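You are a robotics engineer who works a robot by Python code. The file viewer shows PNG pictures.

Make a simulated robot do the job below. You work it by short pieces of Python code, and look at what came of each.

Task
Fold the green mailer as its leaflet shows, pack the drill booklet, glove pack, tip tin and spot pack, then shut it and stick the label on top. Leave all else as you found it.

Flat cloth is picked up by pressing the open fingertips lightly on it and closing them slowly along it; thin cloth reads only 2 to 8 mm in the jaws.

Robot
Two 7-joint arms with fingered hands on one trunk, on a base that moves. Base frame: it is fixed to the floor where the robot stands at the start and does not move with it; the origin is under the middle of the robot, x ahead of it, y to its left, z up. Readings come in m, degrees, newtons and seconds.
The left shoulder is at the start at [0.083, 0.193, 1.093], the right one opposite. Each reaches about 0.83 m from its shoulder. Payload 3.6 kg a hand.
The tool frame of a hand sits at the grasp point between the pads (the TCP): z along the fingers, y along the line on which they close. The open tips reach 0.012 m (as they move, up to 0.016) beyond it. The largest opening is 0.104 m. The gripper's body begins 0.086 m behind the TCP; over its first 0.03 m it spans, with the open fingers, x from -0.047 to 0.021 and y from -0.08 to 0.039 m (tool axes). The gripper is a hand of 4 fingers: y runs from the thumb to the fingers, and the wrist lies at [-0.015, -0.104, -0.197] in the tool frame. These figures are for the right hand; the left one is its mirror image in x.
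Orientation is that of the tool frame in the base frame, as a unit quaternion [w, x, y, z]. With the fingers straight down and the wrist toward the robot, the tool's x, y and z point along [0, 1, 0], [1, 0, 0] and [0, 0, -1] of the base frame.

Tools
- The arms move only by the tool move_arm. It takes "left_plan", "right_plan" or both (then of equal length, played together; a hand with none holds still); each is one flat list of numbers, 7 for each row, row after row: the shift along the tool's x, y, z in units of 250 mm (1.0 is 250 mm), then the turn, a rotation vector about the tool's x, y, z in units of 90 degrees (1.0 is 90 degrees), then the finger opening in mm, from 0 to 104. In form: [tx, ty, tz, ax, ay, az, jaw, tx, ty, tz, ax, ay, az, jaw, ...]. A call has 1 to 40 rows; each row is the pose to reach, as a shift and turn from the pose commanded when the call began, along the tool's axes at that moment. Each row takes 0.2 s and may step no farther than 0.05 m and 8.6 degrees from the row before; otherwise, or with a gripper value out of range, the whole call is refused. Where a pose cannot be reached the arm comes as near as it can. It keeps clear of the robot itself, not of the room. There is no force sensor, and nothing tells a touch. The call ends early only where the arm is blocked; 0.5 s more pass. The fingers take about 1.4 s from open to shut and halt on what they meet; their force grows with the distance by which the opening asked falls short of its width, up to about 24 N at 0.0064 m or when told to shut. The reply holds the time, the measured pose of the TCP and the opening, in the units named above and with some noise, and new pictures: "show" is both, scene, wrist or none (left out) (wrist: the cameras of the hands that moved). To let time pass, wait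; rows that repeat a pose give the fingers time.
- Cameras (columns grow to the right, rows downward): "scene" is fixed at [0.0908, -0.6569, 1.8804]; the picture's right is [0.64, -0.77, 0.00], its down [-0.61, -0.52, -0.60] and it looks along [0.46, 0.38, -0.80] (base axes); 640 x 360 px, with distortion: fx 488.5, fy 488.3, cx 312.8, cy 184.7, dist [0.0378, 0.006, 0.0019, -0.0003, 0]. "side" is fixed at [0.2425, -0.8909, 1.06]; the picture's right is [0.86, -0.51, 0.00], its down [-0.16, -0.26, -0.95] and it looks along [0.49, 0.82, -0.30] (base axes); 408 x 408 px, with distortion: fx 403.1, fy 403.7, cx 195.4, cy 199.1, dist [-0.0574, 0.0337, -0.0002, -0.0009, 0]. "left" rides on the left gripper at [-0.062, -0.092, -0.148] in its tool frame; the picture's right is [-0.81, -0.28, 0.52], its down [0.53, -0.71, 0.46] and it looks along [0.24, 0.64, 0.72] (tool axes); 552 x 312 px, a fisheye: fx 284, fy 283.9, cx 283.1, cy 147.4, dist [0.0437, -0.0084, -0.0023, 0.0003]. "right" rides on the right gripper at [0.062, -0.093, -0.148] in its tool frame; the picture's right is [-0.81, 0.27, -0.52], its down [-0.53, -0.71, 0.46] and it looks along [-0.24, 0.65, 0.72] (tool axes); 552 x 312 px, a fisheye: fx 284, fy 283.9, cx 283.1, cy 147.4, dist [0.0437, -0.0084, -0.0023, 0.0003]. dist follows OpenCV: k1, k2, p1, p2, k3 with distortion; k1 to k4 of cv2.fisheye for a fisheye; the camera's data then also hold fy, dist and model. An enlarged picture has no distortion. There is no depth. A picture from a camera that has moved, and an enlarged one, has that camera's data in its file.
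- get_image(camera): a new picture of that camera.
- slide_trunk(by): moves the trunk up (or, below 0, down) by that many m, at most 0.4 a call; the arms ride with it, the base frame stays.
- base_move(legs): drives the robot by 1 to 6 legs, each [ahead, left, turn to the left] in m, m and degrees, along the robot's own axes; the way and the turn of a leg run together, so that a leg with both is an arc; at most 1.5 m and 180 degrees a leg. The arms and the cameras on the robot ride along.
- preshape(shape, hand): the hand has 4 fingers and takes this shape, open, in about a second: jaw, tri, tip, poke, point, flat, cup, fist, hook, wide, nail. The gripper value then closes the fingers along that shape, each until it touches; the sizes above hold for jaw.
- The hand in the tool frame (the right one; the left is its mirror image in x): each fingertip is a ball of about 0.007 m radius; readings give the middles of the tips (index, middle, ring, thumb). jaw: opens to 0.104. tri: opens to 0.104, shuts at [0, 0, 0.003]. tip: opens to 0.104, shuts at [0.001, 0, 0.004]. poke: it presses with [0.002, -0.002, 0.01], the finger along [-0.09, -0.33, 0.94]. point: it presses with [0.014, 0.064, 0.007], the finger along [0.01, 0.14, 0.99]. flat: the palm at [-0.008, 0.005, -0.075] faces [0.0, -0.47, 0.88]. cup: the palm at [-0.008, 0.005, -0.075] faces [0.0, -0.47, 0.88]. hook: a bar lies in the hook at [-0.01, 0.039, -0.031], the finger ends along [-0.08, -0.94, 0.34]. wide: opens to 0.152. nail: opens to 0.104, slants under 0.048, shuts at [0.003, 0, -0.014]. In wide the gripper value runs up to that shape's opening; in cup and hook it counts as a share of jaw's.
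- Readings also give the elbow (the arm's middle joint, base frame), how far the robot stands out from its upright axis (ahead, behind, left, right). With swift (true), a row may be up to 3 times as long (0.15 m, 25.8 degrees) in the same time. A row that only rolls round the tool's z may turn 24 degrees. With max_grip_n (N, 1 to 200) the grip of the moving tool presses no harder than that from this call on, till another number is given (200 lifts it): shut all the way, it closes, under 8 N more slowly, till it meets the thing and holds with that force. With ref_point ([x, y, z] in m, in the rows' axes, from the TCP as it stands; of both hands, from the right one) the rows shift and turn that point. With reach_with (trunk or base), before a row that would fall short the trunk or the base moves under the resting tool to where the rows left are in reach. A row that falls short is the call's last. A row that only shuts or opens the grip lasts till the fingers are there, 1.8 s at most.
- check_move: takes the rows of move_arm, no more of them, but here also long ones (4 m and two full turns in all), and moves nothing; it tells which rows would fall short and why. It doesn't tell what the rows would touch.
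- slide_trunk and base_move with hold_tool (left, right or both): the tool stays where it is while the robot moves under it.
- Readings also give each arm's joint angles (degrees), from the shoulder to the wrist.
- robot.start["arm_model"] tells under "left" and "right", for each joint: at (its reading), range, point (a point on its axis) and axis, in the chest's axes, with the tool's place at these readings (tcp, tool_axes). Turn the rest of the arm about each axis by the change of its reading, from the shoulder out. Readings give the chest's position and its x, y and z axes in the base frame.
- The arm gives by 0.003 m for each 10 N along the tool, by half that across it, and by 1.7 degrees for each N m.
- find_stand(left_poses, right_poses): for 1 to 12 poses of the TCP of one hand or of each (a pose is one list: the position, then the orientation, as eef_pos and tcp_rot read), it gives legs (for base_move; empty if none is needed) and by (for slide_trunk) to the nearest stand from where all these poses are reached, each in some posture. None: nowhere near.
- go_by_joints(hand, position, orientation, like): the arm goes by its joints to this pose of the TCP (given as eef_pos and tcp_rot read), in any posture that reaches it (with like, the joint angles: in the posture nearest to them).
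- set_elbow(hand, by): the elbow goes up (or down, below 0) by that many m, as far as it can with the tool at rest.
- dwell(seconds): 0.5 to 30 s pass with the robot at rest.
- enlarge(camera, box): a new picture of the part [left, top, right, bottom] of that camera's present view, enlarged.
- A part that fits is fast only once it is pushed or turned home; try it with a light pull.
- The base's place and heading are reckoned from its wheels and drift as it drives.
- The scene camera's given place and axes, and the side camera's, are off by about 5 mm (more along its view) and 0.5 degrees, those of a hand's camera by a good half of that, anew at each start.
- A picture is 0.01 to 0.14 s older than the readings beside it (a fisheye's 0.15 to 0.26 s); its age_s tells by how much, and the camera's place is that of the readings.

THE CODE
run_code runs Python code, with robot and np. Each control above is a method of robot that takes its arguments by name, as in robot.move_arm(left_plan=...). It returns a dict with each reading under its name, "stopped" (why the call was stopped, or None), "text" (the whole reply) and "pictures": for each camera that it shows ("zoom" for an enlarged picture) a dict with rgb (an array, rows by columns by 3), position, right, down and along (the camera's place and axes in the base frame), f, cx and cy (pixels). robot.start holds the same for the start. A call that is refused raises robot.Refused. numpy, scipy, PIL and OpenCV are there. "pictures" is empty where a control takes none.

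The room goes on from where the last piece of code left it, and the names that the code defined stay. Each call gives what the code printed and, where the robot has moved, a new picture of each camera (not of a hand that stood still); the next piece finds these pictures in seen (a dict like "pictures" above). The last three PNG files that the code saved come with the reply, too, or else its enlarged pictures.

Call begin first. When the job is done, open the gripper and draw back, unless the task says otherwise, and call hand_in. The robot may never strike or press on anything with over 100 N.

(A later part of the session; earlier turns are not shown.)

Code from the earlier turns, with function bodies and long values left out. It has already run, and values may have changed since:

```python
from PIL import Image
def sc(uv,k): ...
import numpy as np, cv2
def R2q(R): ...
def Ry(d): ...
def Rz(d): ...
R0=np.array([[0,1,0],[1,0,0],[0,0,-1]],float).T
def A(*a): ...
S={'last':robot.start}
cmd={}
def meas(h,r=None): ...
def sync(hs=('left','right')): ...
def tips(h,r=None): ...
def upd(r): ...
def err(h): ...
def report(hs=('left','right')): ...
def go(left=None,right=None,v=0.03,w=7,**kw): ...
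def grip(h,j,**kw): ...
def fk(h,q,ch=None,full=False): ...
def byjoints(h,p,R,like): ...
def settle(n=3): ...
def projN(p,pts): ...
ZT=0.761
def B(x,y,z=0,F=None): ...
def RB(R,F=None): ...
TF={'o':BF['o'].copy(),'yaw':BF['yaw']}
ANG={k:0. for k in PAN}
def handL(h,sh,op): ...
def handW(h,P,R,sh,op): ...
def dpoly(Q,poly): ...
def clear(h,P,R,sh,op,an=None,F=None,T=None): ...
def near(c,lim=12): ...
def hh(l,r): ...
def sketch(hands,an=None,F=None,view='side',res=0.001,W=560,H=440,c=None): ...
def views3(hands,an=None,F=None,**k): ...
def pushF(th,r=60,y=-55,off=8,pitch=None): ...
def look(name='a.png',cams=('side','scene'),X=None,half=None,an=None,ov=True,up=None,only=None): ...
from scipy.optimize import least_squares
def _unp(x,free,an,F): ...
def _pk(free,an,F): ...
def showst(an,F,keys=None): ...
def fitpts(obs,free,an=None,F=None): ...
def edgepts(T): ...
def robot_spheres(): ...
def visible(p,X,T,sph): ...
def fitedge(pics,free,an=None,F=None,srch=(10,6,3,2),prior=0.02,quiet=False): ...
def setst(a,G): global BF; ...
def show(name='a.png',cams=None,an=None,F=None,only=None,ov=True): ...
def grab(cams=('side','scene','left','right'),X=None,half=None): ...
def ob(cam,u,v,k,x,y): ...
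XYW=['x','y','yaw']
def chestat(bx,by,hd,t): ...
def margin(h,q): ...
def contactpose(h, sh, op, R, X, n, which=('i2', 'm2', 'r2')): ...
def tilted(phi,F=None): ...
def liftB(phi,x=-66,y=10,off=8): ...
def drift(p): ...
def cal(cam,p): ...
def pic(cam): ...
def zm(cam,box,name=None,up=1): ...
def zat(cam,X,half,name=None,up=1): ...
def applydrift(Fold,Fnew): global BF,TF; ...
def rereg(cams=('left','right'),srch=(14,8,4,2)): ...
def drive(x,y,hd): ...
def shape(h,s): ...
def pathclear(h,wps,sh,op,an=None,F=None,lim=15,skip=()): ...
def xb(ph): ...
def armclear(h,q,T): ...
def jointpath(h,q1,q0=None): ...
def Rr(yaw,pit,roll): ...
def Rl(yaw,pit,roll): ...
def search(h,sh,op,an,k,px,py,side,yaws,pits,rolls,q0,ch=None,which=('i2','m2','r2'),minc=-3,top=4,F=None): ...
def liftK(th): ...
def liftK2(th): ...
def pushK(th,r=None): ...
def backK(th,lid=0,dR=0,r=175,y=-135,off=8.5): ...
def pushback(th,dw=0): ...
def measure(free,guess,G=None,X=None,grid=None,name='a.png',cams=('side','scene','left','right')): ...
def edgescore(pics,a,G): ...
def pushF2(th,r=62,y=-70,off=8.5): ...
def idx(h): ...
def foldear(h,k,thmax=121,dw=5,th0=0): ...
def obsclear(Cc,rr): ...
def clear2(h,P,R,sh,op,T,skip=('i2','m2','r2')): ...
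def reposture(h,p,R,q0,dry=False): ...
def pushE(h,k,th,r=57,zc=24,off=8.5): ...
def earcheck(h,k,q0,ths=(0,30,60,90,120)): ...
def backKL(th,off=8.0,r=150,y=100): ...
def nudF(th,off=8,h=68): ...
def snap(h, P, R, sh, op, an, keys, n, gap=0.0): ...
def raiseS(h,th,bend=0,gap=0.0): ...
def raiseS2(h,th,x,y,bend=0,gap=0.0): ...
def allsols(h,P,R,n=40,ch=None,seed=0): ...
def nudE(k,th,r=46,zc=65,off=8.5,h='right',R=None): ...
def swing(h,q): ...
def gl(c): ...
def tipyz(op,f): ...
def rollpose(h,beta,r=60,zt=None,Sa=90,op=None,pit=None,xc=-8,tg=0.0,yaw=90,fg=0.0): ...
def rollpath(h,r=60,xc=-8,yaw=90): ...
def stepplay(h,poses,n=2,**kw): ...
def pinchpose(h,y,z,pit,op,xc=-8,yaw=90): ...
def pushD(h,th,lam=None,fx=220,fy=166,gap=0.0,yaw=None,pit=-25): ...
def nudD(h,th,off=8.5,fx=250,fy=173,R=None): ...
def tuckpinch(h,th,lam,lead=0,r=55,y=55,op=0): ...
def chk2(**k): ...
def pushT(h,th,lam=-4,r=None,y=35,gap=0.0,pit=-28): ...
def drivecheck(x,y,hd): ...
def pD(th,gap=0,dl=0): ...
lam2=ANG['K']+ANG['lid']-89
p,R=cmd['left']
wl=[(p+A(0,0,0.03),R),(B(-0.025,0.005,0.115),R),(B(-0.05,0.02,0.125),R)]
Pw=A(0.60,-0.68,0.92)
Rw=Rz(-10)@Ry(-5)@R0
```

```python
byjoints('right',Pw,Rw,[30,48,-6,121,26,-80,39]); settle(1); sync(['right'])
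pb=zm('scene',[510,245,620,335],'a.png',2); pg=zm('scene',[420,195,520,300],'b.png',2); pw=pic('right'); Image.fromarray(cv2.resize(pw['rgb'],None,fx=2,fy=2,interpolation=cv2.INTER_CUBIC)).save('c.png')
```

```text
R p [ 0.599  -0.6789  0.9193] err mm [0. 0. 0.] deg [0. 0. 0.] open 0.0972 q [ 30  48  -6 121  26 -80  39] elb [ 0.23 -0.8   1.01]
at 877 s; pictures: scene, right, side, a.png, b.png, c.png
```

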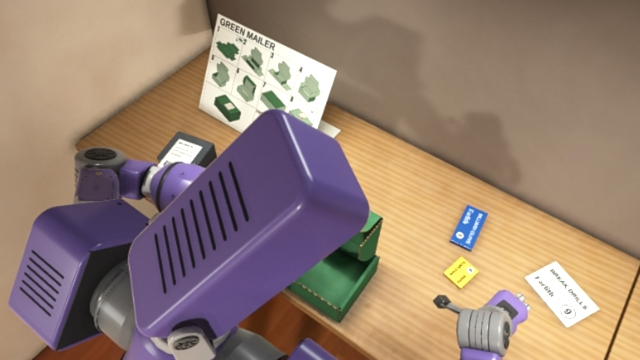

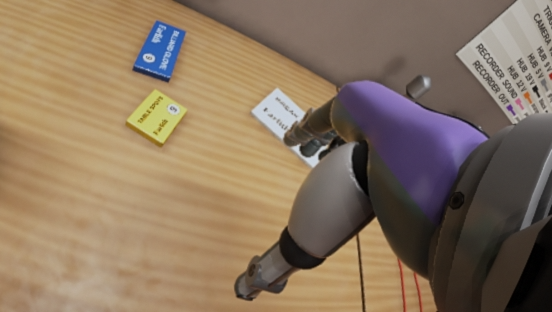

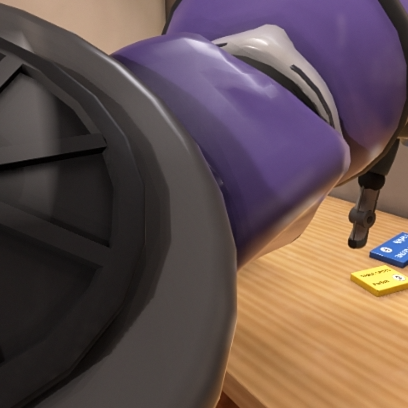

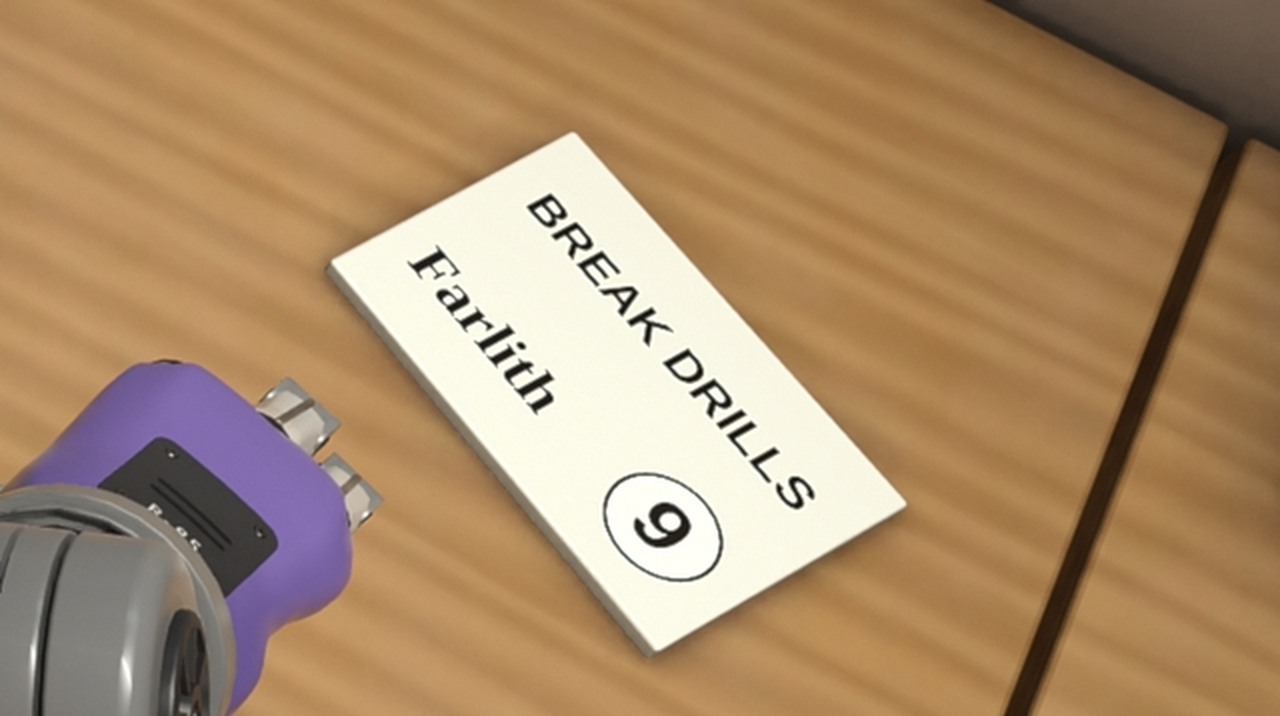

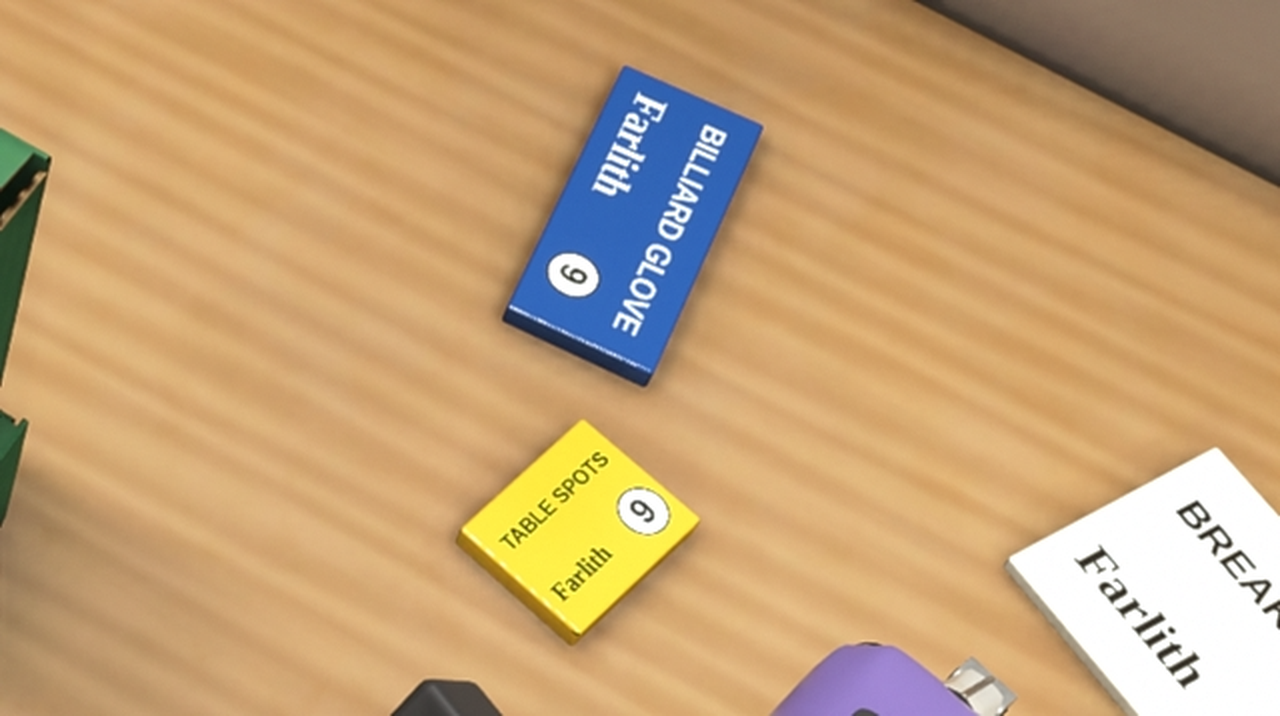

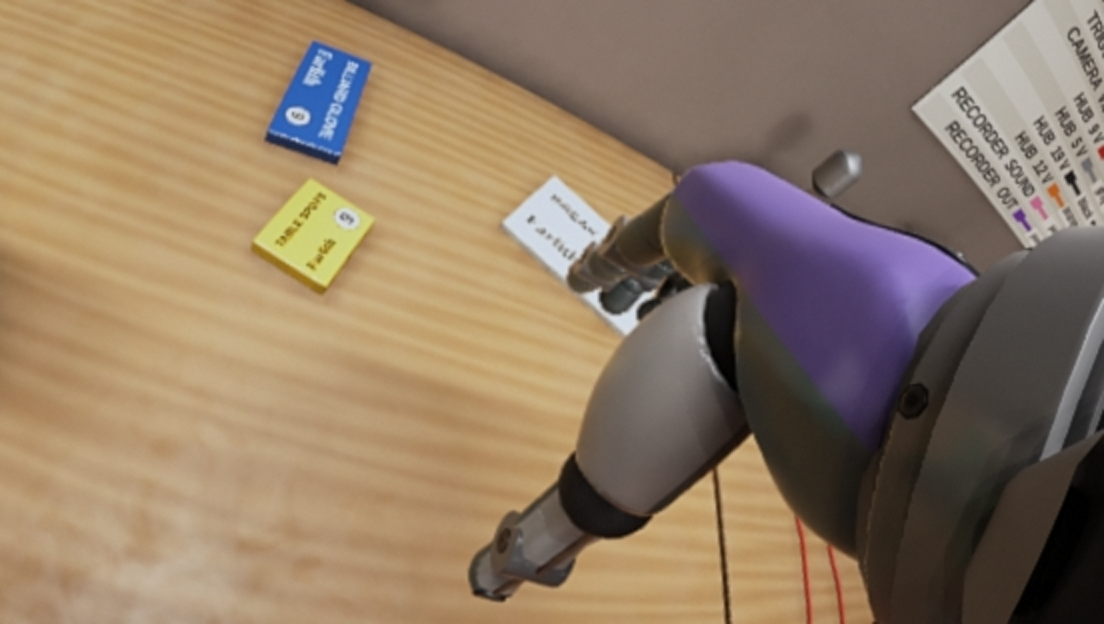

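```python
def cub(x,sx,sy,t,z0=None): return A(x[0],x[1],(ZT if z0 is None else z0))+Rz(x[2])@A(sx*x[3]/2,sy*x[4]/2,t*x[5])
def fitcub(obs,x0,z0=None,fix=()):
    x0=np.array(x0,float); fr=[i for i in range(6) if i not in fix]
    def mk(v): x=x0.copy(); x[fr]=v; return x
    f=lambda v:np.concatenate([(projN(p,cub(mk(v),*c,z0)[None])[0]-sc(uv,up))*np.linalg.norm(cub(x0,0,0,0,z0)-p['position'])/p['f']*1000 for p,up,uv,c in obs])
    s=least_squares(f,x0[fr],x_scale=np.array([1e-3,1e-3,1,1e-3,1e-3,1e-3])[fr]); x=mk(s.x); print(np.round(x[:2],4),'yaw %.1f'%x[2],np.round(x[3:]*1000,1),'res mm',np.round(np.linalg.norm(s.fun.reshape(-1,2),axis=1),1)); return x
IT={}
# local x = across (short), local y = along (long)
ob_=[(pb,2,(573,131),(1,1,1)),(pb,2,(330,262),(-1,1,1)),(pb,2,(652,649),(-1,-1,1)),(pb,2,(907,502),(1,-1,1)),(pb,2,(326,272),(-1,1,0)),(pb,2,(648,657),(-1,-1,0))]
IT['book']=fitcub(ob_,[0.86,-0.785,-20,0.1,0.14,0.006])
fitcub(ob_+[(pw,2,(555,176),(1,1,1)),(pw,2,(503,222),(-1,1,1))],[0.86,-0.785,-20,0.1,0.14,0.006])
og=[(pg,2,(626,65),(1,1,1)),(pg,2,(763,126),(1,-1,1)),(pg,2,(651,373),(-1,-1,1)),(pg,2,(510,306),(-1,1,1)),(pg,2,(503,321),(-1,1,0)),(pg,2,(645,387),(-1,-1,0))]
IT['glove']=fitcub(og,[0.88,-0.522,0,0.13,0.06,0.012])
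fitcub([(pw,2,uv,c) for uv,c in(((314,41),(1,1,1)),((371,63),(1,-1,1)),((340,154),(-1,-1,1)),((268,130),(-1,1,1)),((265,141),(-1,1,0)),((336,164),(-1,-1,0)))],[0.88,-0.522,0,0.13,0.06,0.012])
os_=[(pg,2,(583,419),(1,1,1)),(pg,2,(700,520),(1,-1,1)),(pg,2,(578,633),(-1,-1,1)),(pg,2,(461,532),(-1,1,1)),(pg,2,(457,543),(-1,1,0)),(pg,2,(573,644),(-1,-1,0))]
IT['spot']=fitcub(os_,[0.75,-0.573,0,0.07,0.055,0.012])
fitcub([(pw,2,uv,c) for uv,c in(((310,178),(1,1,1)),((375,219),(1,-1,1)),((325,282),(-1,-1,1)),((253,241),(-1,1,1)),((252,251),(-1,1,0)),((322,293),(-1,-1,0)))],[0.75,-0.573,0,0.07,0.055,0.012])
```

```text
[ 0.8574 -0.7766] yaw -22.6 [100.  138.2   5.2] res mm [0.6 0.3 0.8 0.3 0.8 0.5]
[ 0.8561 -0.7768] yaw -22.7 [ 99.  137.2   7.5] res mm [1.7 1.4 1.3 0.2 0.7 1.1 2.  2. ]
[ 0.8769 -0.5184] yaw 9.9 [128.6  56.3  10.8] res mm [0.3 0.2 0.4 0.3 0.1 0.2]
[ 0.8764 -0.5211] yaw 9.9 [126.8  55.7  11. ] res mm [0.6 0.2 0.5 0.4 0.7 0.6]
[ 0.7474 -0.5689] yaw -8.5 [69.4 53.5  8.6] res mm [0.4 0.6 0.5 0.4 0.4 0.3]
[ 0.7469 -0.5714] yaw -8.4 [67.9 52.8 11.1] res mm [0.  1.4 1.7 1.3 0.6 0.6]
at 877 s; pictures: none, as the robot has not moved
```

```python
def pose7(P,R): return [float(x) for x in P]+R2q(R)
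gb=(A(0.857,-0.778,ZT+0.011),Rz(-22.6)@R0); gg=(A(0.877,-0.52,ZT+0.011),Rz(99.9)@R0); gg2=(A(0.877,-0.52,ZT+0.0),Rz(9.9)@R0); gs=(A(0.747,-0.570,ZT+0.011),Rz(-8.5)@R0)
ib=(B(-0.003,-0.035,0.014),RB(R0))
for nm,L in (('book',[gb]),('glove100',[gg]),('glove wide',[gg2]),('book+box',[gb,ib]),('all',[gb,gg2,gs,ib])):
    r=robot.find_stand(right_poses=[pose7(*x) for x in L]); print(nm,r['text'][:200])
print(S['last']['chest position'],S['last']['chest axes'],fk('right',S['last']['right_joint angles'],full=True)[2][1])
for z in (0.014,0.05,0.08,0.10):
    for x in (-0.003,-0.03): print(z,x,near(clear('right',B(x,-0.035,z),RB(R0),'jaw',104),30))
```

```text
book legs: [[0.15, 0.0, 0.0]]
by: -0.1
glove100 legs: [[0.225, -0.075, 0.0]]
by: -0.2
glove wide legs: [[0.15, 0.0, 0.0]]
by: -0.1
book+box legs: [[0.15, 0.0, 0.0]]
by: -0.1
all legs: [[0.15, 0.0, 0.0]]
by: -0.1
[0.1339, -0.3839, 1.2302] [[0.9181, 0.0604, -0.3918], [-0.0657, 0.9978, 0.0], [0.391, 0.0257, 0.92]] [ 0.1649 -0.5749  1.2224]
0.014 -0.003 base:1(m2) F:11(t2) K:8(m1) lid:24(m0) dR:29(palm) table:3(m2)
0.014 -0.03 base:1(m2) F:-8(t2) table:3(m2)
0.05 -0.003 F:11(t2) K:8(m1) lid:10(m1) dR:21(palm)
0.05 -0.03 F:-8(t2) dR:28(palm)
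0.08 -0.003 F:11(t2) K:12(m2) lid:9(m1) dR:20(palm)
0.08 -0.03 F:-2(t2) dR:26(r0)
0.1 -0.003 F:18(t2) K:21(m2) lid:9(m1) dR:20(palm)
0.1 -0.03 F:12(t2) dR:25(r0)
at 880 s; pictures: scene, side
```

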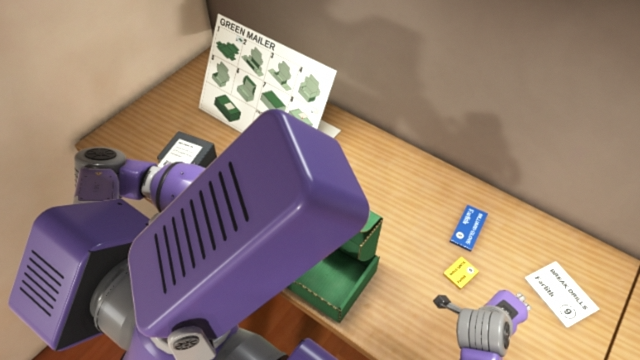

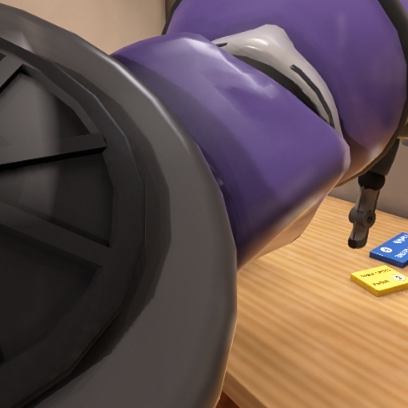

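```python
p,R=cmd['left']
wl=[(B(-0.085,0.10,0.13),R),(B(-0.09,0.22,0.135),R),(A(0.39,0.05,0.90),Rz(-50)@R0)]
pathclear('left',wl,'jaw',104); print(chk2(left=wl)); go(left=wl)
if drivecheck(0.22,-0.47,3.9)>20:
    drive(0.22,-0.47,3.9); report(); print(S['last']['stands out'])
    grab(('scene','left','right')); show('a.png')
```

```text
left min clearance (27.2, 'dL', 'r1') at 7 of 24
every row is in reach /8
L p [0.3935 0.0501 0.9008] err mm [3.5 0.1 0.8] deg [-0.2 -0.1 -0.1] open 0.099 q [ 73 102 -82 107 133 -40 -79] elb [0.09 0.12 1.25]
drive clearance (89.3, 'dL', 'i2', 'left')
None [0.2178, -0.4601, 4.2]
L p [ 0.5138 -0.0296  0.9006] err mm [0. 0. 0.] deg [0. 0. 0.] open 0.099 q [ 73 102 -82 107 133 -40 -78] elb [0.21 0.04 1.25]
R p [ 0.7243 -0.7566  0.9204] err mm [0. 0. 0.] deg [0. 0. 0.] open 0.0972 q [ 30  48  -6 121  26 -79  39] elb [ 0.36 -0.88  1.01]
[0.554, 0.26, 0.606, 0.499]
at 888 s; pictures: scene, right, left, side, a.png
```

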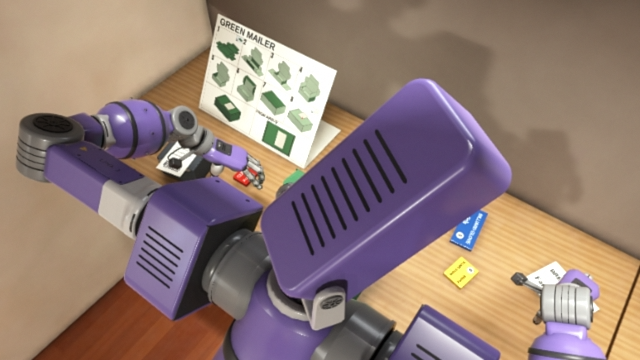

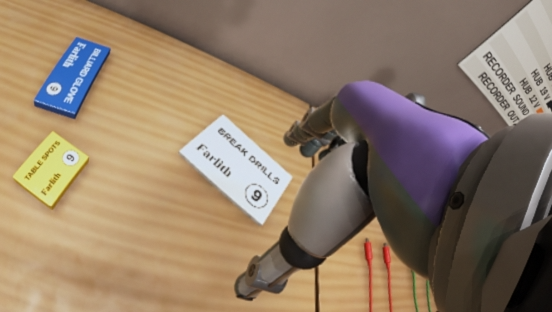

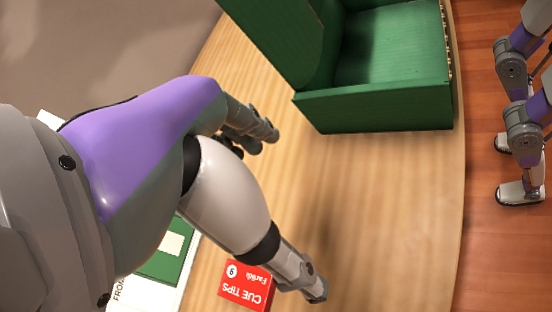

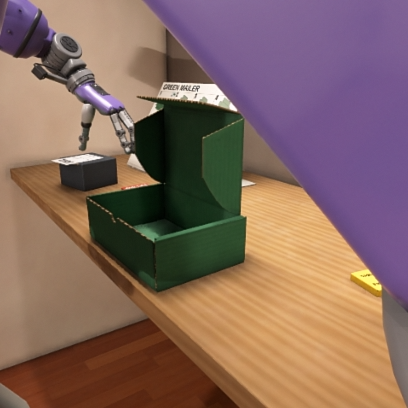

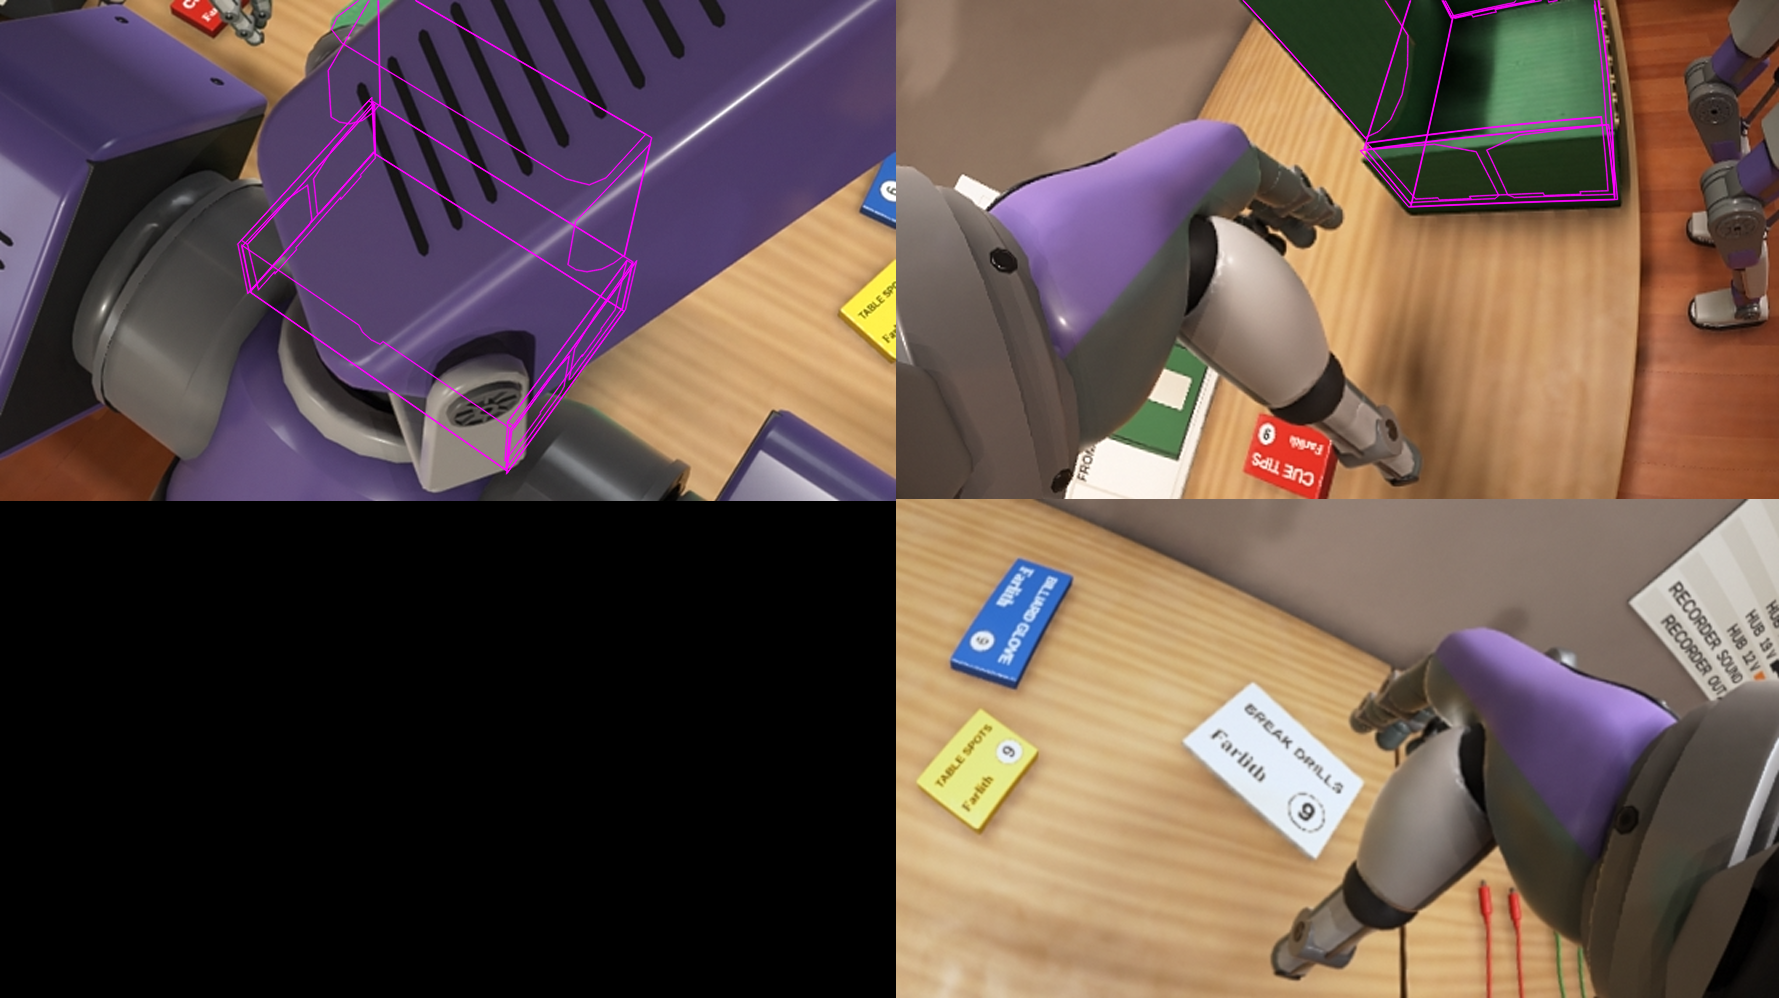

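```python
a,Gf=fitedge(grab(('side',)),XYW+['K','lid','dR','dL','tuck','F'],srch=(4,2),prior=0.1); ANG.update(a)
a,Gw=fitedge(grab(('left',)),XYW,None,Gf,srch=(10,6,3,2)); applydrift(Gf,Gw); setst({},Gw)
shape('right','wide'); grip('right',125,quiet=True); print(S['last']['right_opening'],np.round(np.array(S['last']['right_fingertips'])*1000,1))
Rb=Rz(-22.6)@R0
go(right=[(A(0.845,-0.80,ZT+0.075),Rb)])
p1=zat('right',A(0.857,-0.778,ZT),130,'a.png',2)
```

```text
n [329] med res mm 0.46 weak: []
box in table frame [-67.2   4.7   0. ] yaw 0.2 {} {'F': 89.9, 'K': 89.2, 'lid': 1.6, 'tuck': 76.0, 'eFL': 90.0, 'eKL': 90.0, 'dL': 97.5, 'SL': 89.7, 'PL': 90.1, 'IL': 90.1, 'eFR': 90.0, 'eKR': 90.0, 'dR': 100.4, 'SR': 90.0, 'PR': 90.0, 'IR': 90.0}
n [179] med res mm 0.52 weak: []
box in table frame [-68.6  11.3   0. ] yaw 1.6 {} {'F': 89.9, 'K': 89.2, 'lid': 1.6, 'tuck': 76.0, 'eFL': 90.0, 'eKL': 90.0, 'dL': 97.5, 'SL': 89.7, 'PL': 90.1, 'IL': 90.1, 'eFR': 90.0, 'eKR': 90.0, 'dR': 100.4, 'SR': 90.0, 'PR': 90.0, 'IR': 90.0}
drift step [-1.9  6.4  0. ] 1.45
0.1248 [[  6.1  67.2  -3.7]
 [-10.7  68.4  -1.6]
 [-26.6  70.2  -5.6]
 [  0.6 -66.3  -3.6]]
R p [ 0.8445 -0.8007  0.8368] err mm [-0.5 -0.7  0.8] deg [-0.   0.3  0. ] open 0.1259 q [ 53  34 -17  78  17 -69  35] elb [ 0.46 -0.81  1.01]
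at 897 s; pictures: scene, right, side, a.png
```

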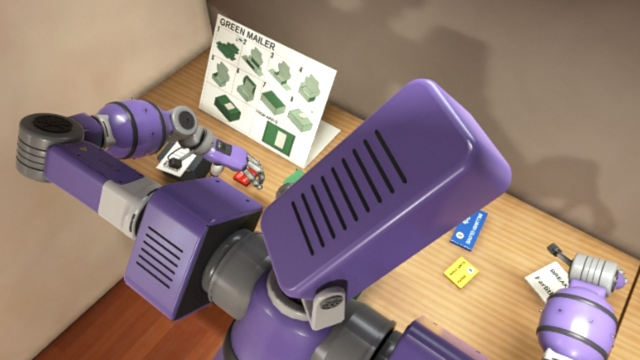

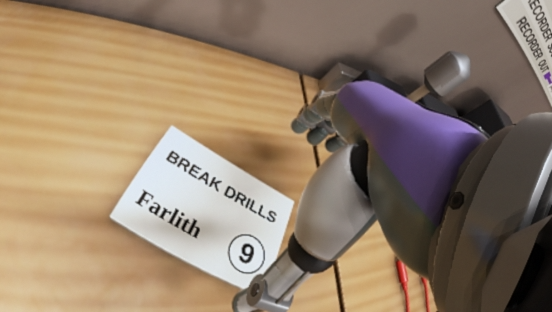

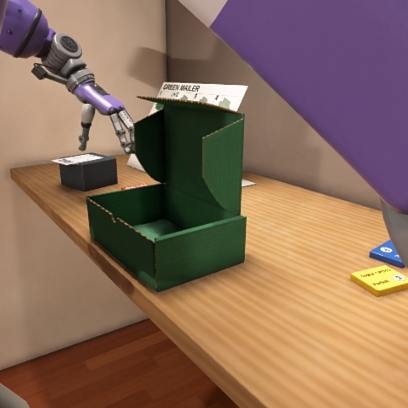

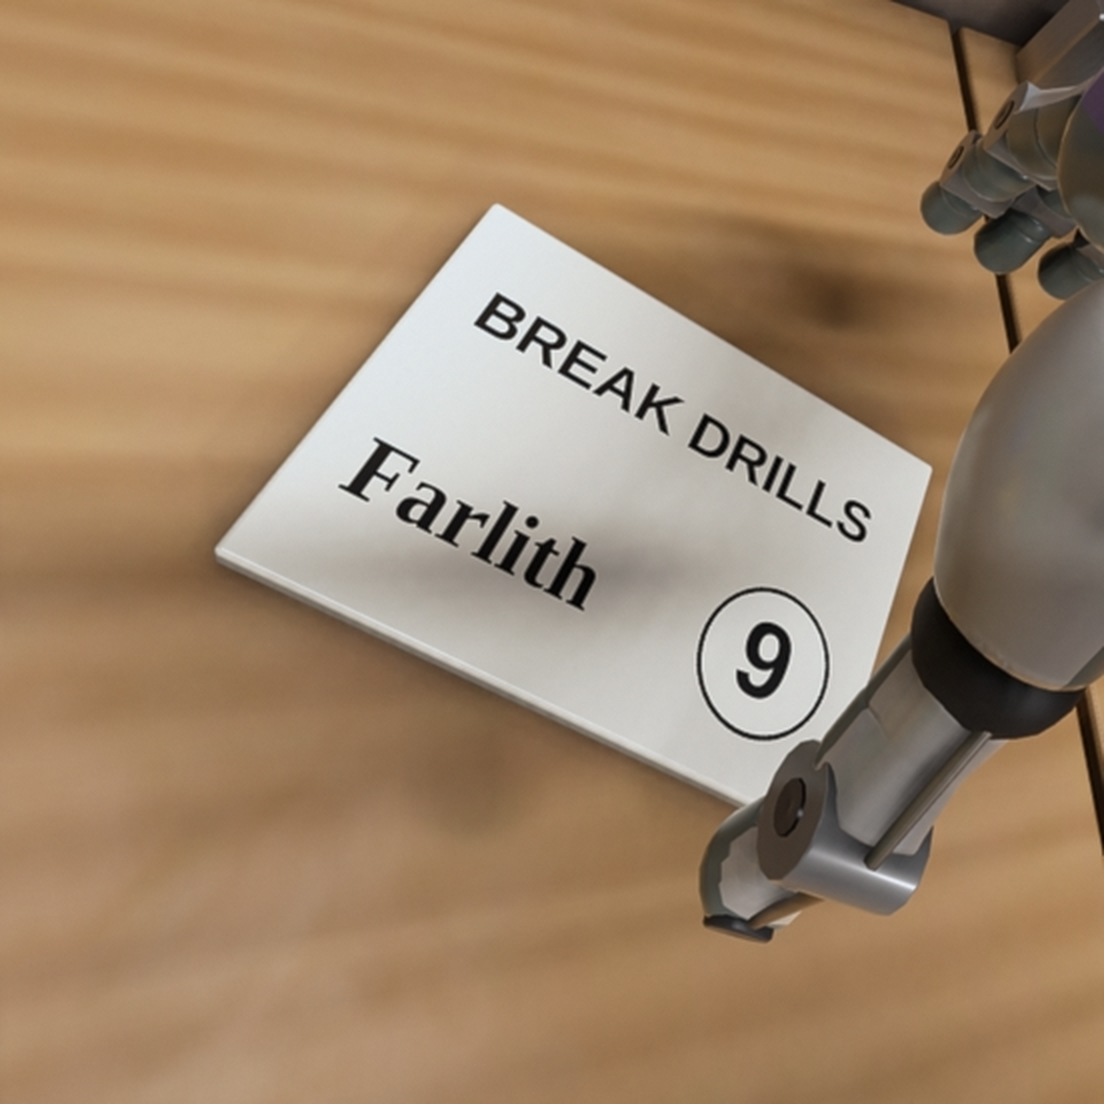

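```python
ob1=[(p1,2,(497,203),(1,1,1)),(p1,2,(214,549),(-1,1,1)),(p1,2,(934,467),(1,-1,1)),(p1,2,(216,561),(-1,1,0))]
x=fitcub(ob1,[0.857,-0.778,-22,0.1,0.138,0.006]); x=fitcub(ob1,[0.857,-0.778,-22,0.1,0.138,0.006],fix=(5,)); IT['book']=x
for o in (114,108,100,92):
    grip('right',o,quiet=True); print(o,S['last']['right_opening'],np.round(np.array(S['last']['right_fingertips'])*1000,1).tolist())
grip('right',116,quiet=True); print(np.round(np.array(S['last']['right_fingertips'])*1000,1).tolist())
```

```text
[ 0.8542 -0.7784] yaw -22.7 [ 98.5 138.8   9.1] res mm [0.2 0.4 0.2 0.3]
[ 0.8551 -0.7795] yaw -22.6 [100.1 140.7   6. ] res mm [0.1 0.7 0.1 0.6]
114 0.1154 [[5.5, 63.8, 0.2], [-10.9, 64.6, 0.4], [-27.1, 65.1, -3.0], [0.6, -65.0, -1.0]]
108 0.1097 [[5.9, 60.7, 0.7], [-11.1, 60.9, 2.5], [-27.1, 61.2, -1.0], [-0.8, -60.5, 1.5]]
100 0.0963 [[5.3, 55.9, 3.5], [-11.0, 56.6, 4.5], [-28.2, 58.7, 0.3], [-0.4, -58.0, 1.2]]
92 0.0955 [[5.3, 49.9, 5.2], [-10.8, 53.1, 3.7], [-27.3, 53.9, -0.4], [0.4, -49.6, 4.2]]
[[5.9, 64.1, 0.3], [-10.8, 65.3, 1.2], [-28.1, 65.2, -3.2], [0.2, -65.6, -1.4]]
at 902 s; pictures: scene, right, side
```

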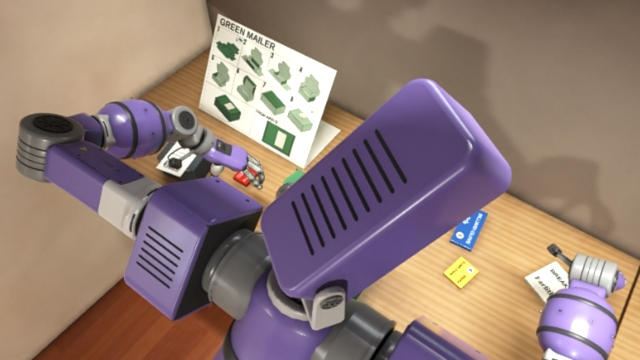

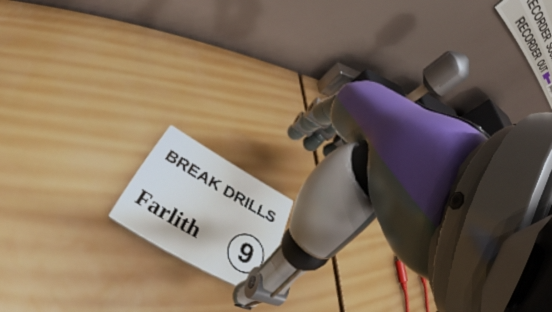

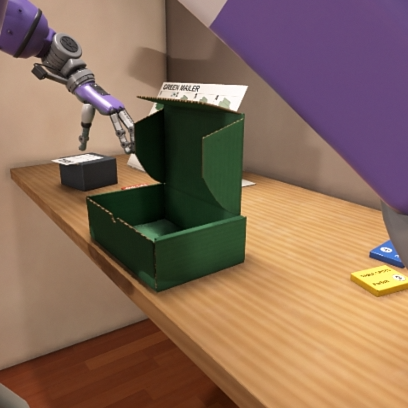

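```python
Rb=Rz(-22.6)@Ry(-0.8)@R0; Pb=A(0.8547,-0.779,ZT+0.0102)+0.002*Rb[:,0]
go(right=[(Pb+A(0,0,0.03),Rb)],v=0.02,quiet=True); go(right=[(Pb+A(0,0,0.008),Rb)],v=0.006); 
e=err('right')[0]/1000; e[2]=0
go(right=[(Pb-e,Rb)],v=0.003); print(np.round((tips('right')-A(0.8547,-0.779,ZT))@Rz(-22.6)*1000,1).tolist())
p1=pic('right'); Image.fromarray(cv2.resize(p1['rgb'],None,fx=2,fy=2,interpolation=cv2.INTER_CUBIC)).save('b.png')
grip('right',80,max_grip_n=14); settle(2); print(np.round((tips('right')-A(0.8547,-0.779,ZT))@Rz(-22.6)*1000,1).tolist())
go(right=[(Pb-e+A(0,0,0.025),Rb)],v=0.004); print(np.round((tips('right')-A(0.8547,-0.779,ZT))@Rz(-22.6)*1000,1).tolist())
p2=zat('right',meas('right')[0],150,'a.png',2)
```

```text
R p [ 0.8561 -0.7788  0.7815] err mm [ 0.6 -1.6  2.3] deg [-0.2  0.   0. ] open 0.1147 q [ 53  28 -19  68  11 -60  38] elb [ 0.47 -0.78  0.99]
R p [ 0.8565 -0.7751  0.771 ] err mm [ 1.7  0.4 -0.2] deg [-0.2 -0.2  0. ] open 0.1147 q [ 53  27 -19  66  11 -58  38] elb [ 0.46 -0.78  0.99]
[[64.3, 10.2, 10.8], [65.5, -6.5, 10.0], [65.3, -23.8, 14.4], [-65.5, 4.5, 10.2]]
R p [ 0.8561 -0.7749  0.7715] err mm [1.3 0.6 0.3] deg [-0.2  0.   0. ] open 0.092 q [ 53  27 -19  66  11 -58  38] elb [ 0.46 -0.78  0.99]
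[[50.0, 8.9, 6.9], [51.2, -8.1, 6.2], [50.0, -24.1, 9.6], [-58.8, 3.2, 6.1]]
R p [ 0.8553 -0.7779  0.7939] err mm [ 0.5 -2.4 -2.3] deg [-0.2  0.   0. ] open 0.0817 q [ 53  29 -19  71  12 -62  37] elb [ 0.46 -0.78  1.  ]
[[46.8, 7.1, 30.0], [47.3, -9.4, 29.4], [48.5, -25.7, 33.6], [-48.8, 0.7, 29.1]]
at 909 s; pictures: scene, right, side, b.png, a.png
```

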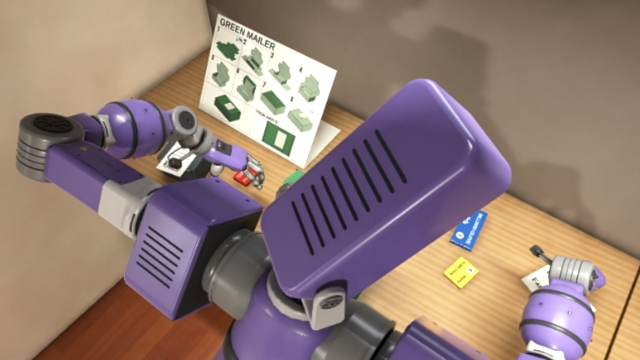

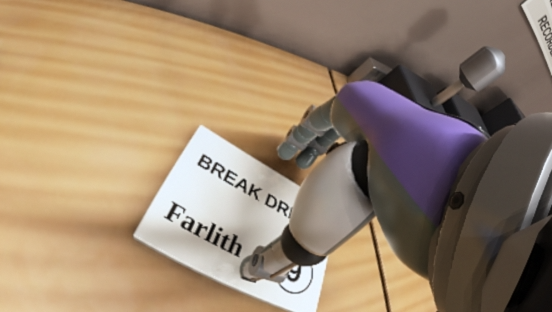

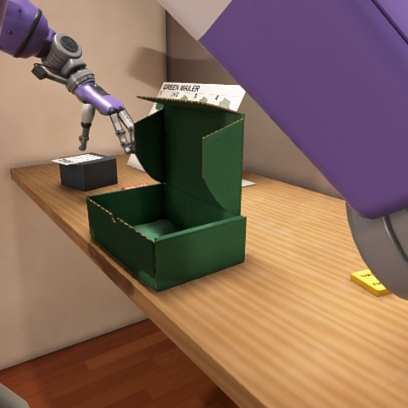

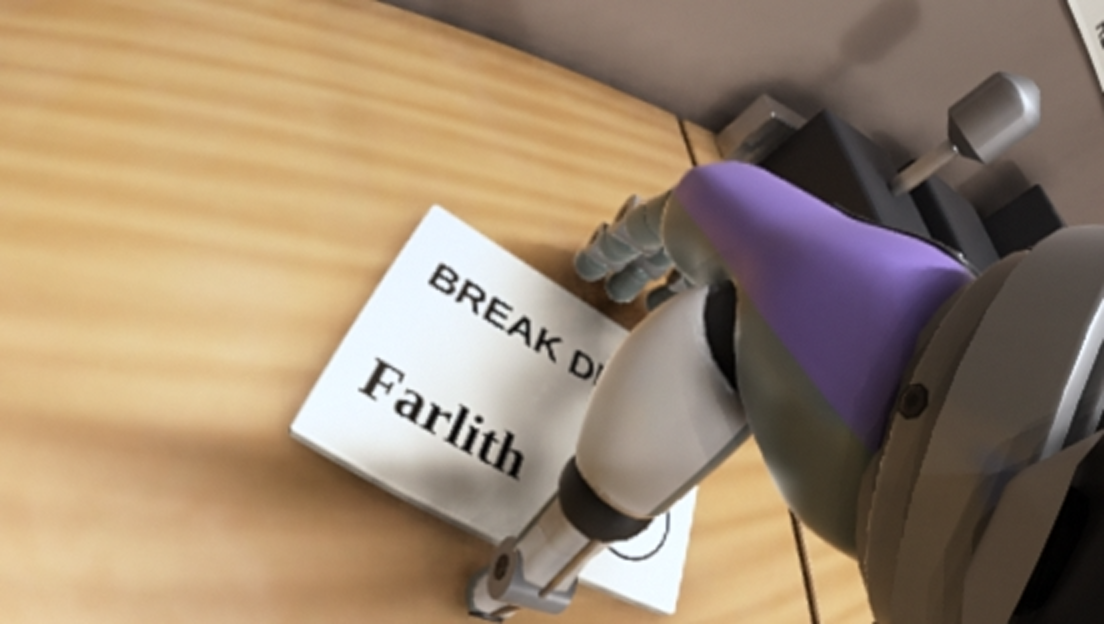

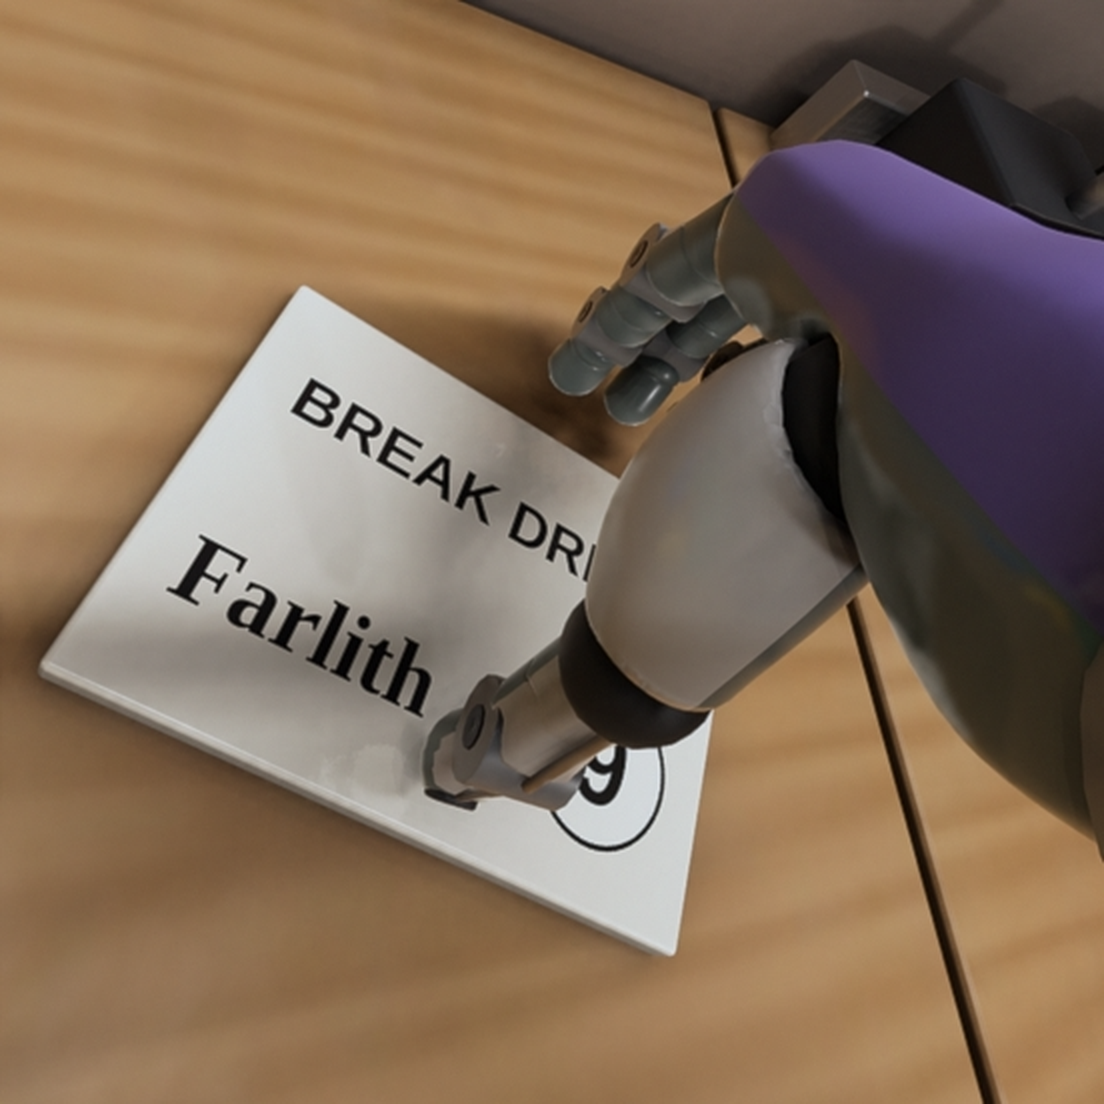

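```python
ob2=[(p2,2,(302,285),(1,1,1)),(p2,2,(40,663),(-1,1,1)),(p2,2,(676,951),(-1,-1,1)),(p2,2,(41,677),(-1,1,0))]
x=fitcub(ob2,[0.85,-0.778,-22,0.1,0.138,0.006]); x=fitcub(ob2,[0.85,-0.778,-22,0.1,0.138,0.006],fix=(5,)); IT['book']=x
def probe(h,P,R,zs):
    for z in zs:
        go(**{h:[(A(P[0],P[1],ZT+z),R)]},v=0.003,quiet=True,check=False); settle(0.5) if False else None
        t=tips(h); print('cmd %.1f meas %.1f'%(z*1000,(meas(h)[0][2]-ZT)*1000),'tips z',np.round((t[:,2]-ZT)*1000,1),'open',S['last'][h+'_opening'])
grip('right',60,quiet=True); c=A(x[0],x[1],ZT)
go(right=[(c+A(0,0,0.026),Rb)],v=0.01,quiet=True)
probe('right',c,Rb,[0.022,0.019,0.017,0.015,0.013])
go(right=[(c+A(0,0,0.03),Rb)],v=0.01,quiet=True); grip('right',118,quiet=True); go(right=[(c+A(0,0,0.016),Rb)],v=0.005,quiet=True)
probe('right',c,Rb,[0.011,0.008,0.006,0.004,0.002])
go(right=[(c+A(0,0,0.016),Rb)],v=0.005)
```

```text
[ 0.845  -0.7703] yaw -22.0 [ 96.8 136.8   9.1] res mm [0.  0.8 0.  0.9]
[ 0.846  -0.7718] yaw -21.9 [ 98.8 139.2   6. ] res mm [0.1 1.  0.1 1. ]
cmd 22.0 meas 20.6 tips z [17.3 17.4 21.7 16.5] open 0.0618
cmd 19.0 meas 19.9 tips z [16.6 16.7 21.  15.8] open 0.0618
cmd 17.0 meas 19.1 tips z [15.7 15.8 20.2 15.4] open 0.062
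cmd 15.0 meas 17.9 tips z [14.7 14.8 19.  15.1] open 0.0604
cmd 13.0 meas 18.2 tips z [14.6 14.8 19.2 14.6] open 0.0586
cmd 11.0 meas 10.0 tips z [10.3 10.4 14.7 11.1] open 0.1138
cmd 8.0 meas 8.5 tips z [ 8.8  8.9 13.2  9.6] open 0.1138
cmd 6.0 meas 7.3 tips z [ 7.6  7.7 12.   8.4] open 0.1138
cmd 4.0 meas 5.1 tips z [ 6.8  5.7 10.   6. ] open 0.1155
cmd 2.0 meas 5.5 tips z [ 7.4  6.2 10.1  5.6] open 0.1199
R p [ 0.8476 -0.7722  0.7761] err mm [ 1.6 -0.4 -0.9] deg [-0.1  0.1  0.2] open 0.1181 q [ 51  29 -20  71  11 -61  39] elb [ 0.45 -0.78  0.99]
at 922 s; pictures: scene, right, side
```

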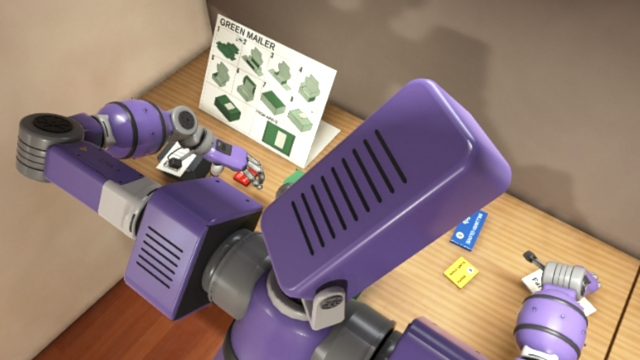

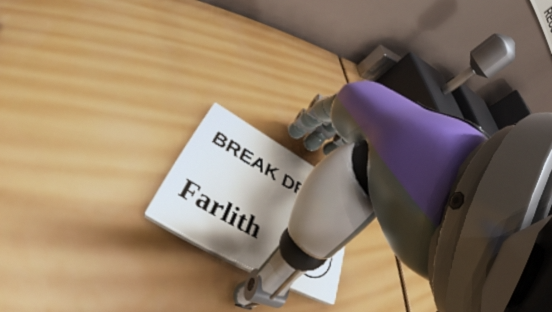

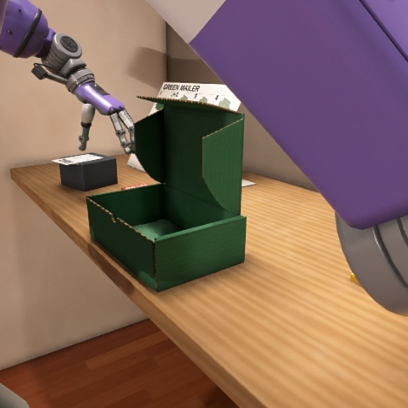

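```python
print(TF['yaw'],TF['o'])
Rb=Rz(-22)@Ry(-0.8)@R0; c=A(0.8455,-0.771,ZT+0.0112)+0.002*Rb[:,0]
go(right=[(c,Rb)],v=0.003); grip('right',85,max_grip_n=5); settle(1); print(np.round((tips('right')-A(0.8455,-0.771,ZT))@Rz(-22)*1000,1).tolist())
Re=Rz(TF['yaw'])@Ry(-0.8)@R0
path=[(A(0.78,-0.755,c[2]),Rz(-12)@Ry(-0.8)@R0),(A(0.70,-0.745,c[2]),Re)]
print(chk2(right=path+[(A(0.60,-0.745,c[2]),Re)]))
go(right=path,v=0.008,w=2); print(np.round((tips('right')[:,2]-ZT)*1000,1))
```

```text
5.520332972784434 [ 0.5865 -0.2813  0.761 ]
R p [ 0.8481 -0.769   0.7721] err mm [ 1.9  0.1 -0.1] deg [-0. -0. -0.] open 0.118 q [ 51  28 -20  70  11 -60  39] elb [ 0.45 -0.78  0.99]
R p [ 0.8466 -0.7696  0.7738] err mm [ 0.4 -0.5  1.6] deg [-0.2 -0.2 -0. ] open 0.0941 q [ 51  28 -20  70  11 -60  39] elb [ 0.45 -0.78  0.99]
[[52.0, 7.1, 8.1], [53.5, -9.5, 9.7], [48.7, -25.4, 13.7], [-58.7, 2.1, 9.3]]
every row is in reach /6
R p [ 0.7011 -0.7457  0.773 ] err mm [ 1.1 -0.7  0.8] deg [-0.2 -0.2 -0.2] open 0.1 q [ 22  48 -16 105  28 -52  27] elb [ 0.33 -0.88  1.01]
[ 7.5  9.  13.1  8.7]
at 929 s; pictures: scene, right, side
```

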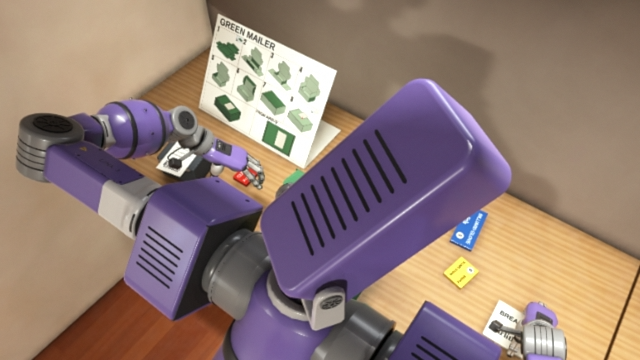

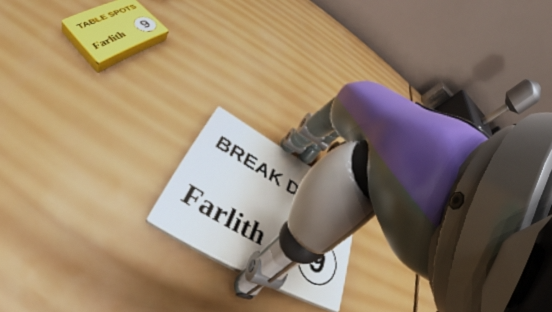

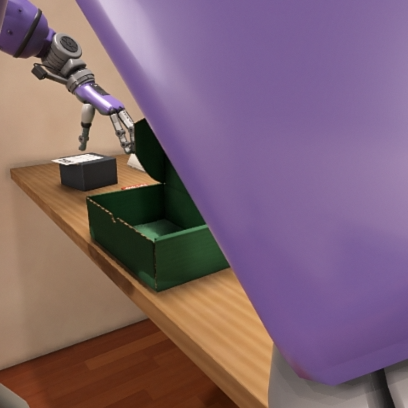

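```python
Re=Rz(4.2)@Ry(-0.8)@R0
go(right=[(A(0.59,-0.735,c[2]),Re)],v=0.008,w=2)
grip('right',118,max_grip_n=200,quiet=True); go(right=[(A(0.59,-0.735,ZT+0.06),Re)],v=0.015,quiet=True); shape('right','jaw'); grip('right',76,quiet=True)
go(right=[(A(0.70,-0.64,ZT+0.09),Rz(45)@R0)])
for yaw,roll in((99.9,0),(99.9,15),(99.9,25)):
    Rg=Rz(yaw-90)@Ry(-roll)@Rz(90)@R0; Pg=A(0.875,-0.522,ZT+0.011)-0.025*Rz(9.9)[:,0]
    print(roll,np.round(Pg+Rg@A(-0.015,-0.104,-0.197),3),chk2(right=[(Pg+A(0,0,0.06),Rg),(Pg,Rg)]))
```

```text
R p [ 0.5925 -0.7355  0.7731] err mm [ 2.5 -0.5  0.9] deg [-0.  -0.   0.3] open 0.0954 q [ -5  51  -6 123  17 -50  38] elb [ 0.24 -0.9   1.03]
R p [ 0.7021 -0.64    0.851 ] err mm [2.1 0.  0. ] deg [ 0.   0.1 -0. ] open 0.0779 q [ 42  52 -31 109  59 -59  -8] elb [ 0.4  -0.89  1.04]
0 [ 0.883 -0.626  0.969] right hand would fall short: row 4, 5 (row 4: the arm is stretched; short by 0.019 m and 5.0 degrees; the last pose is in reach with the trunk moved by -0.2 m; with reach_with the robot looks for a place from which the rows are in /5
15 [ 0.832 -0.635  0.966] every row is in reach /5
25 [ 0.8   -0.641  0.957] every row is in reach /5
at 940 s; pictures: scene, right, side
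```

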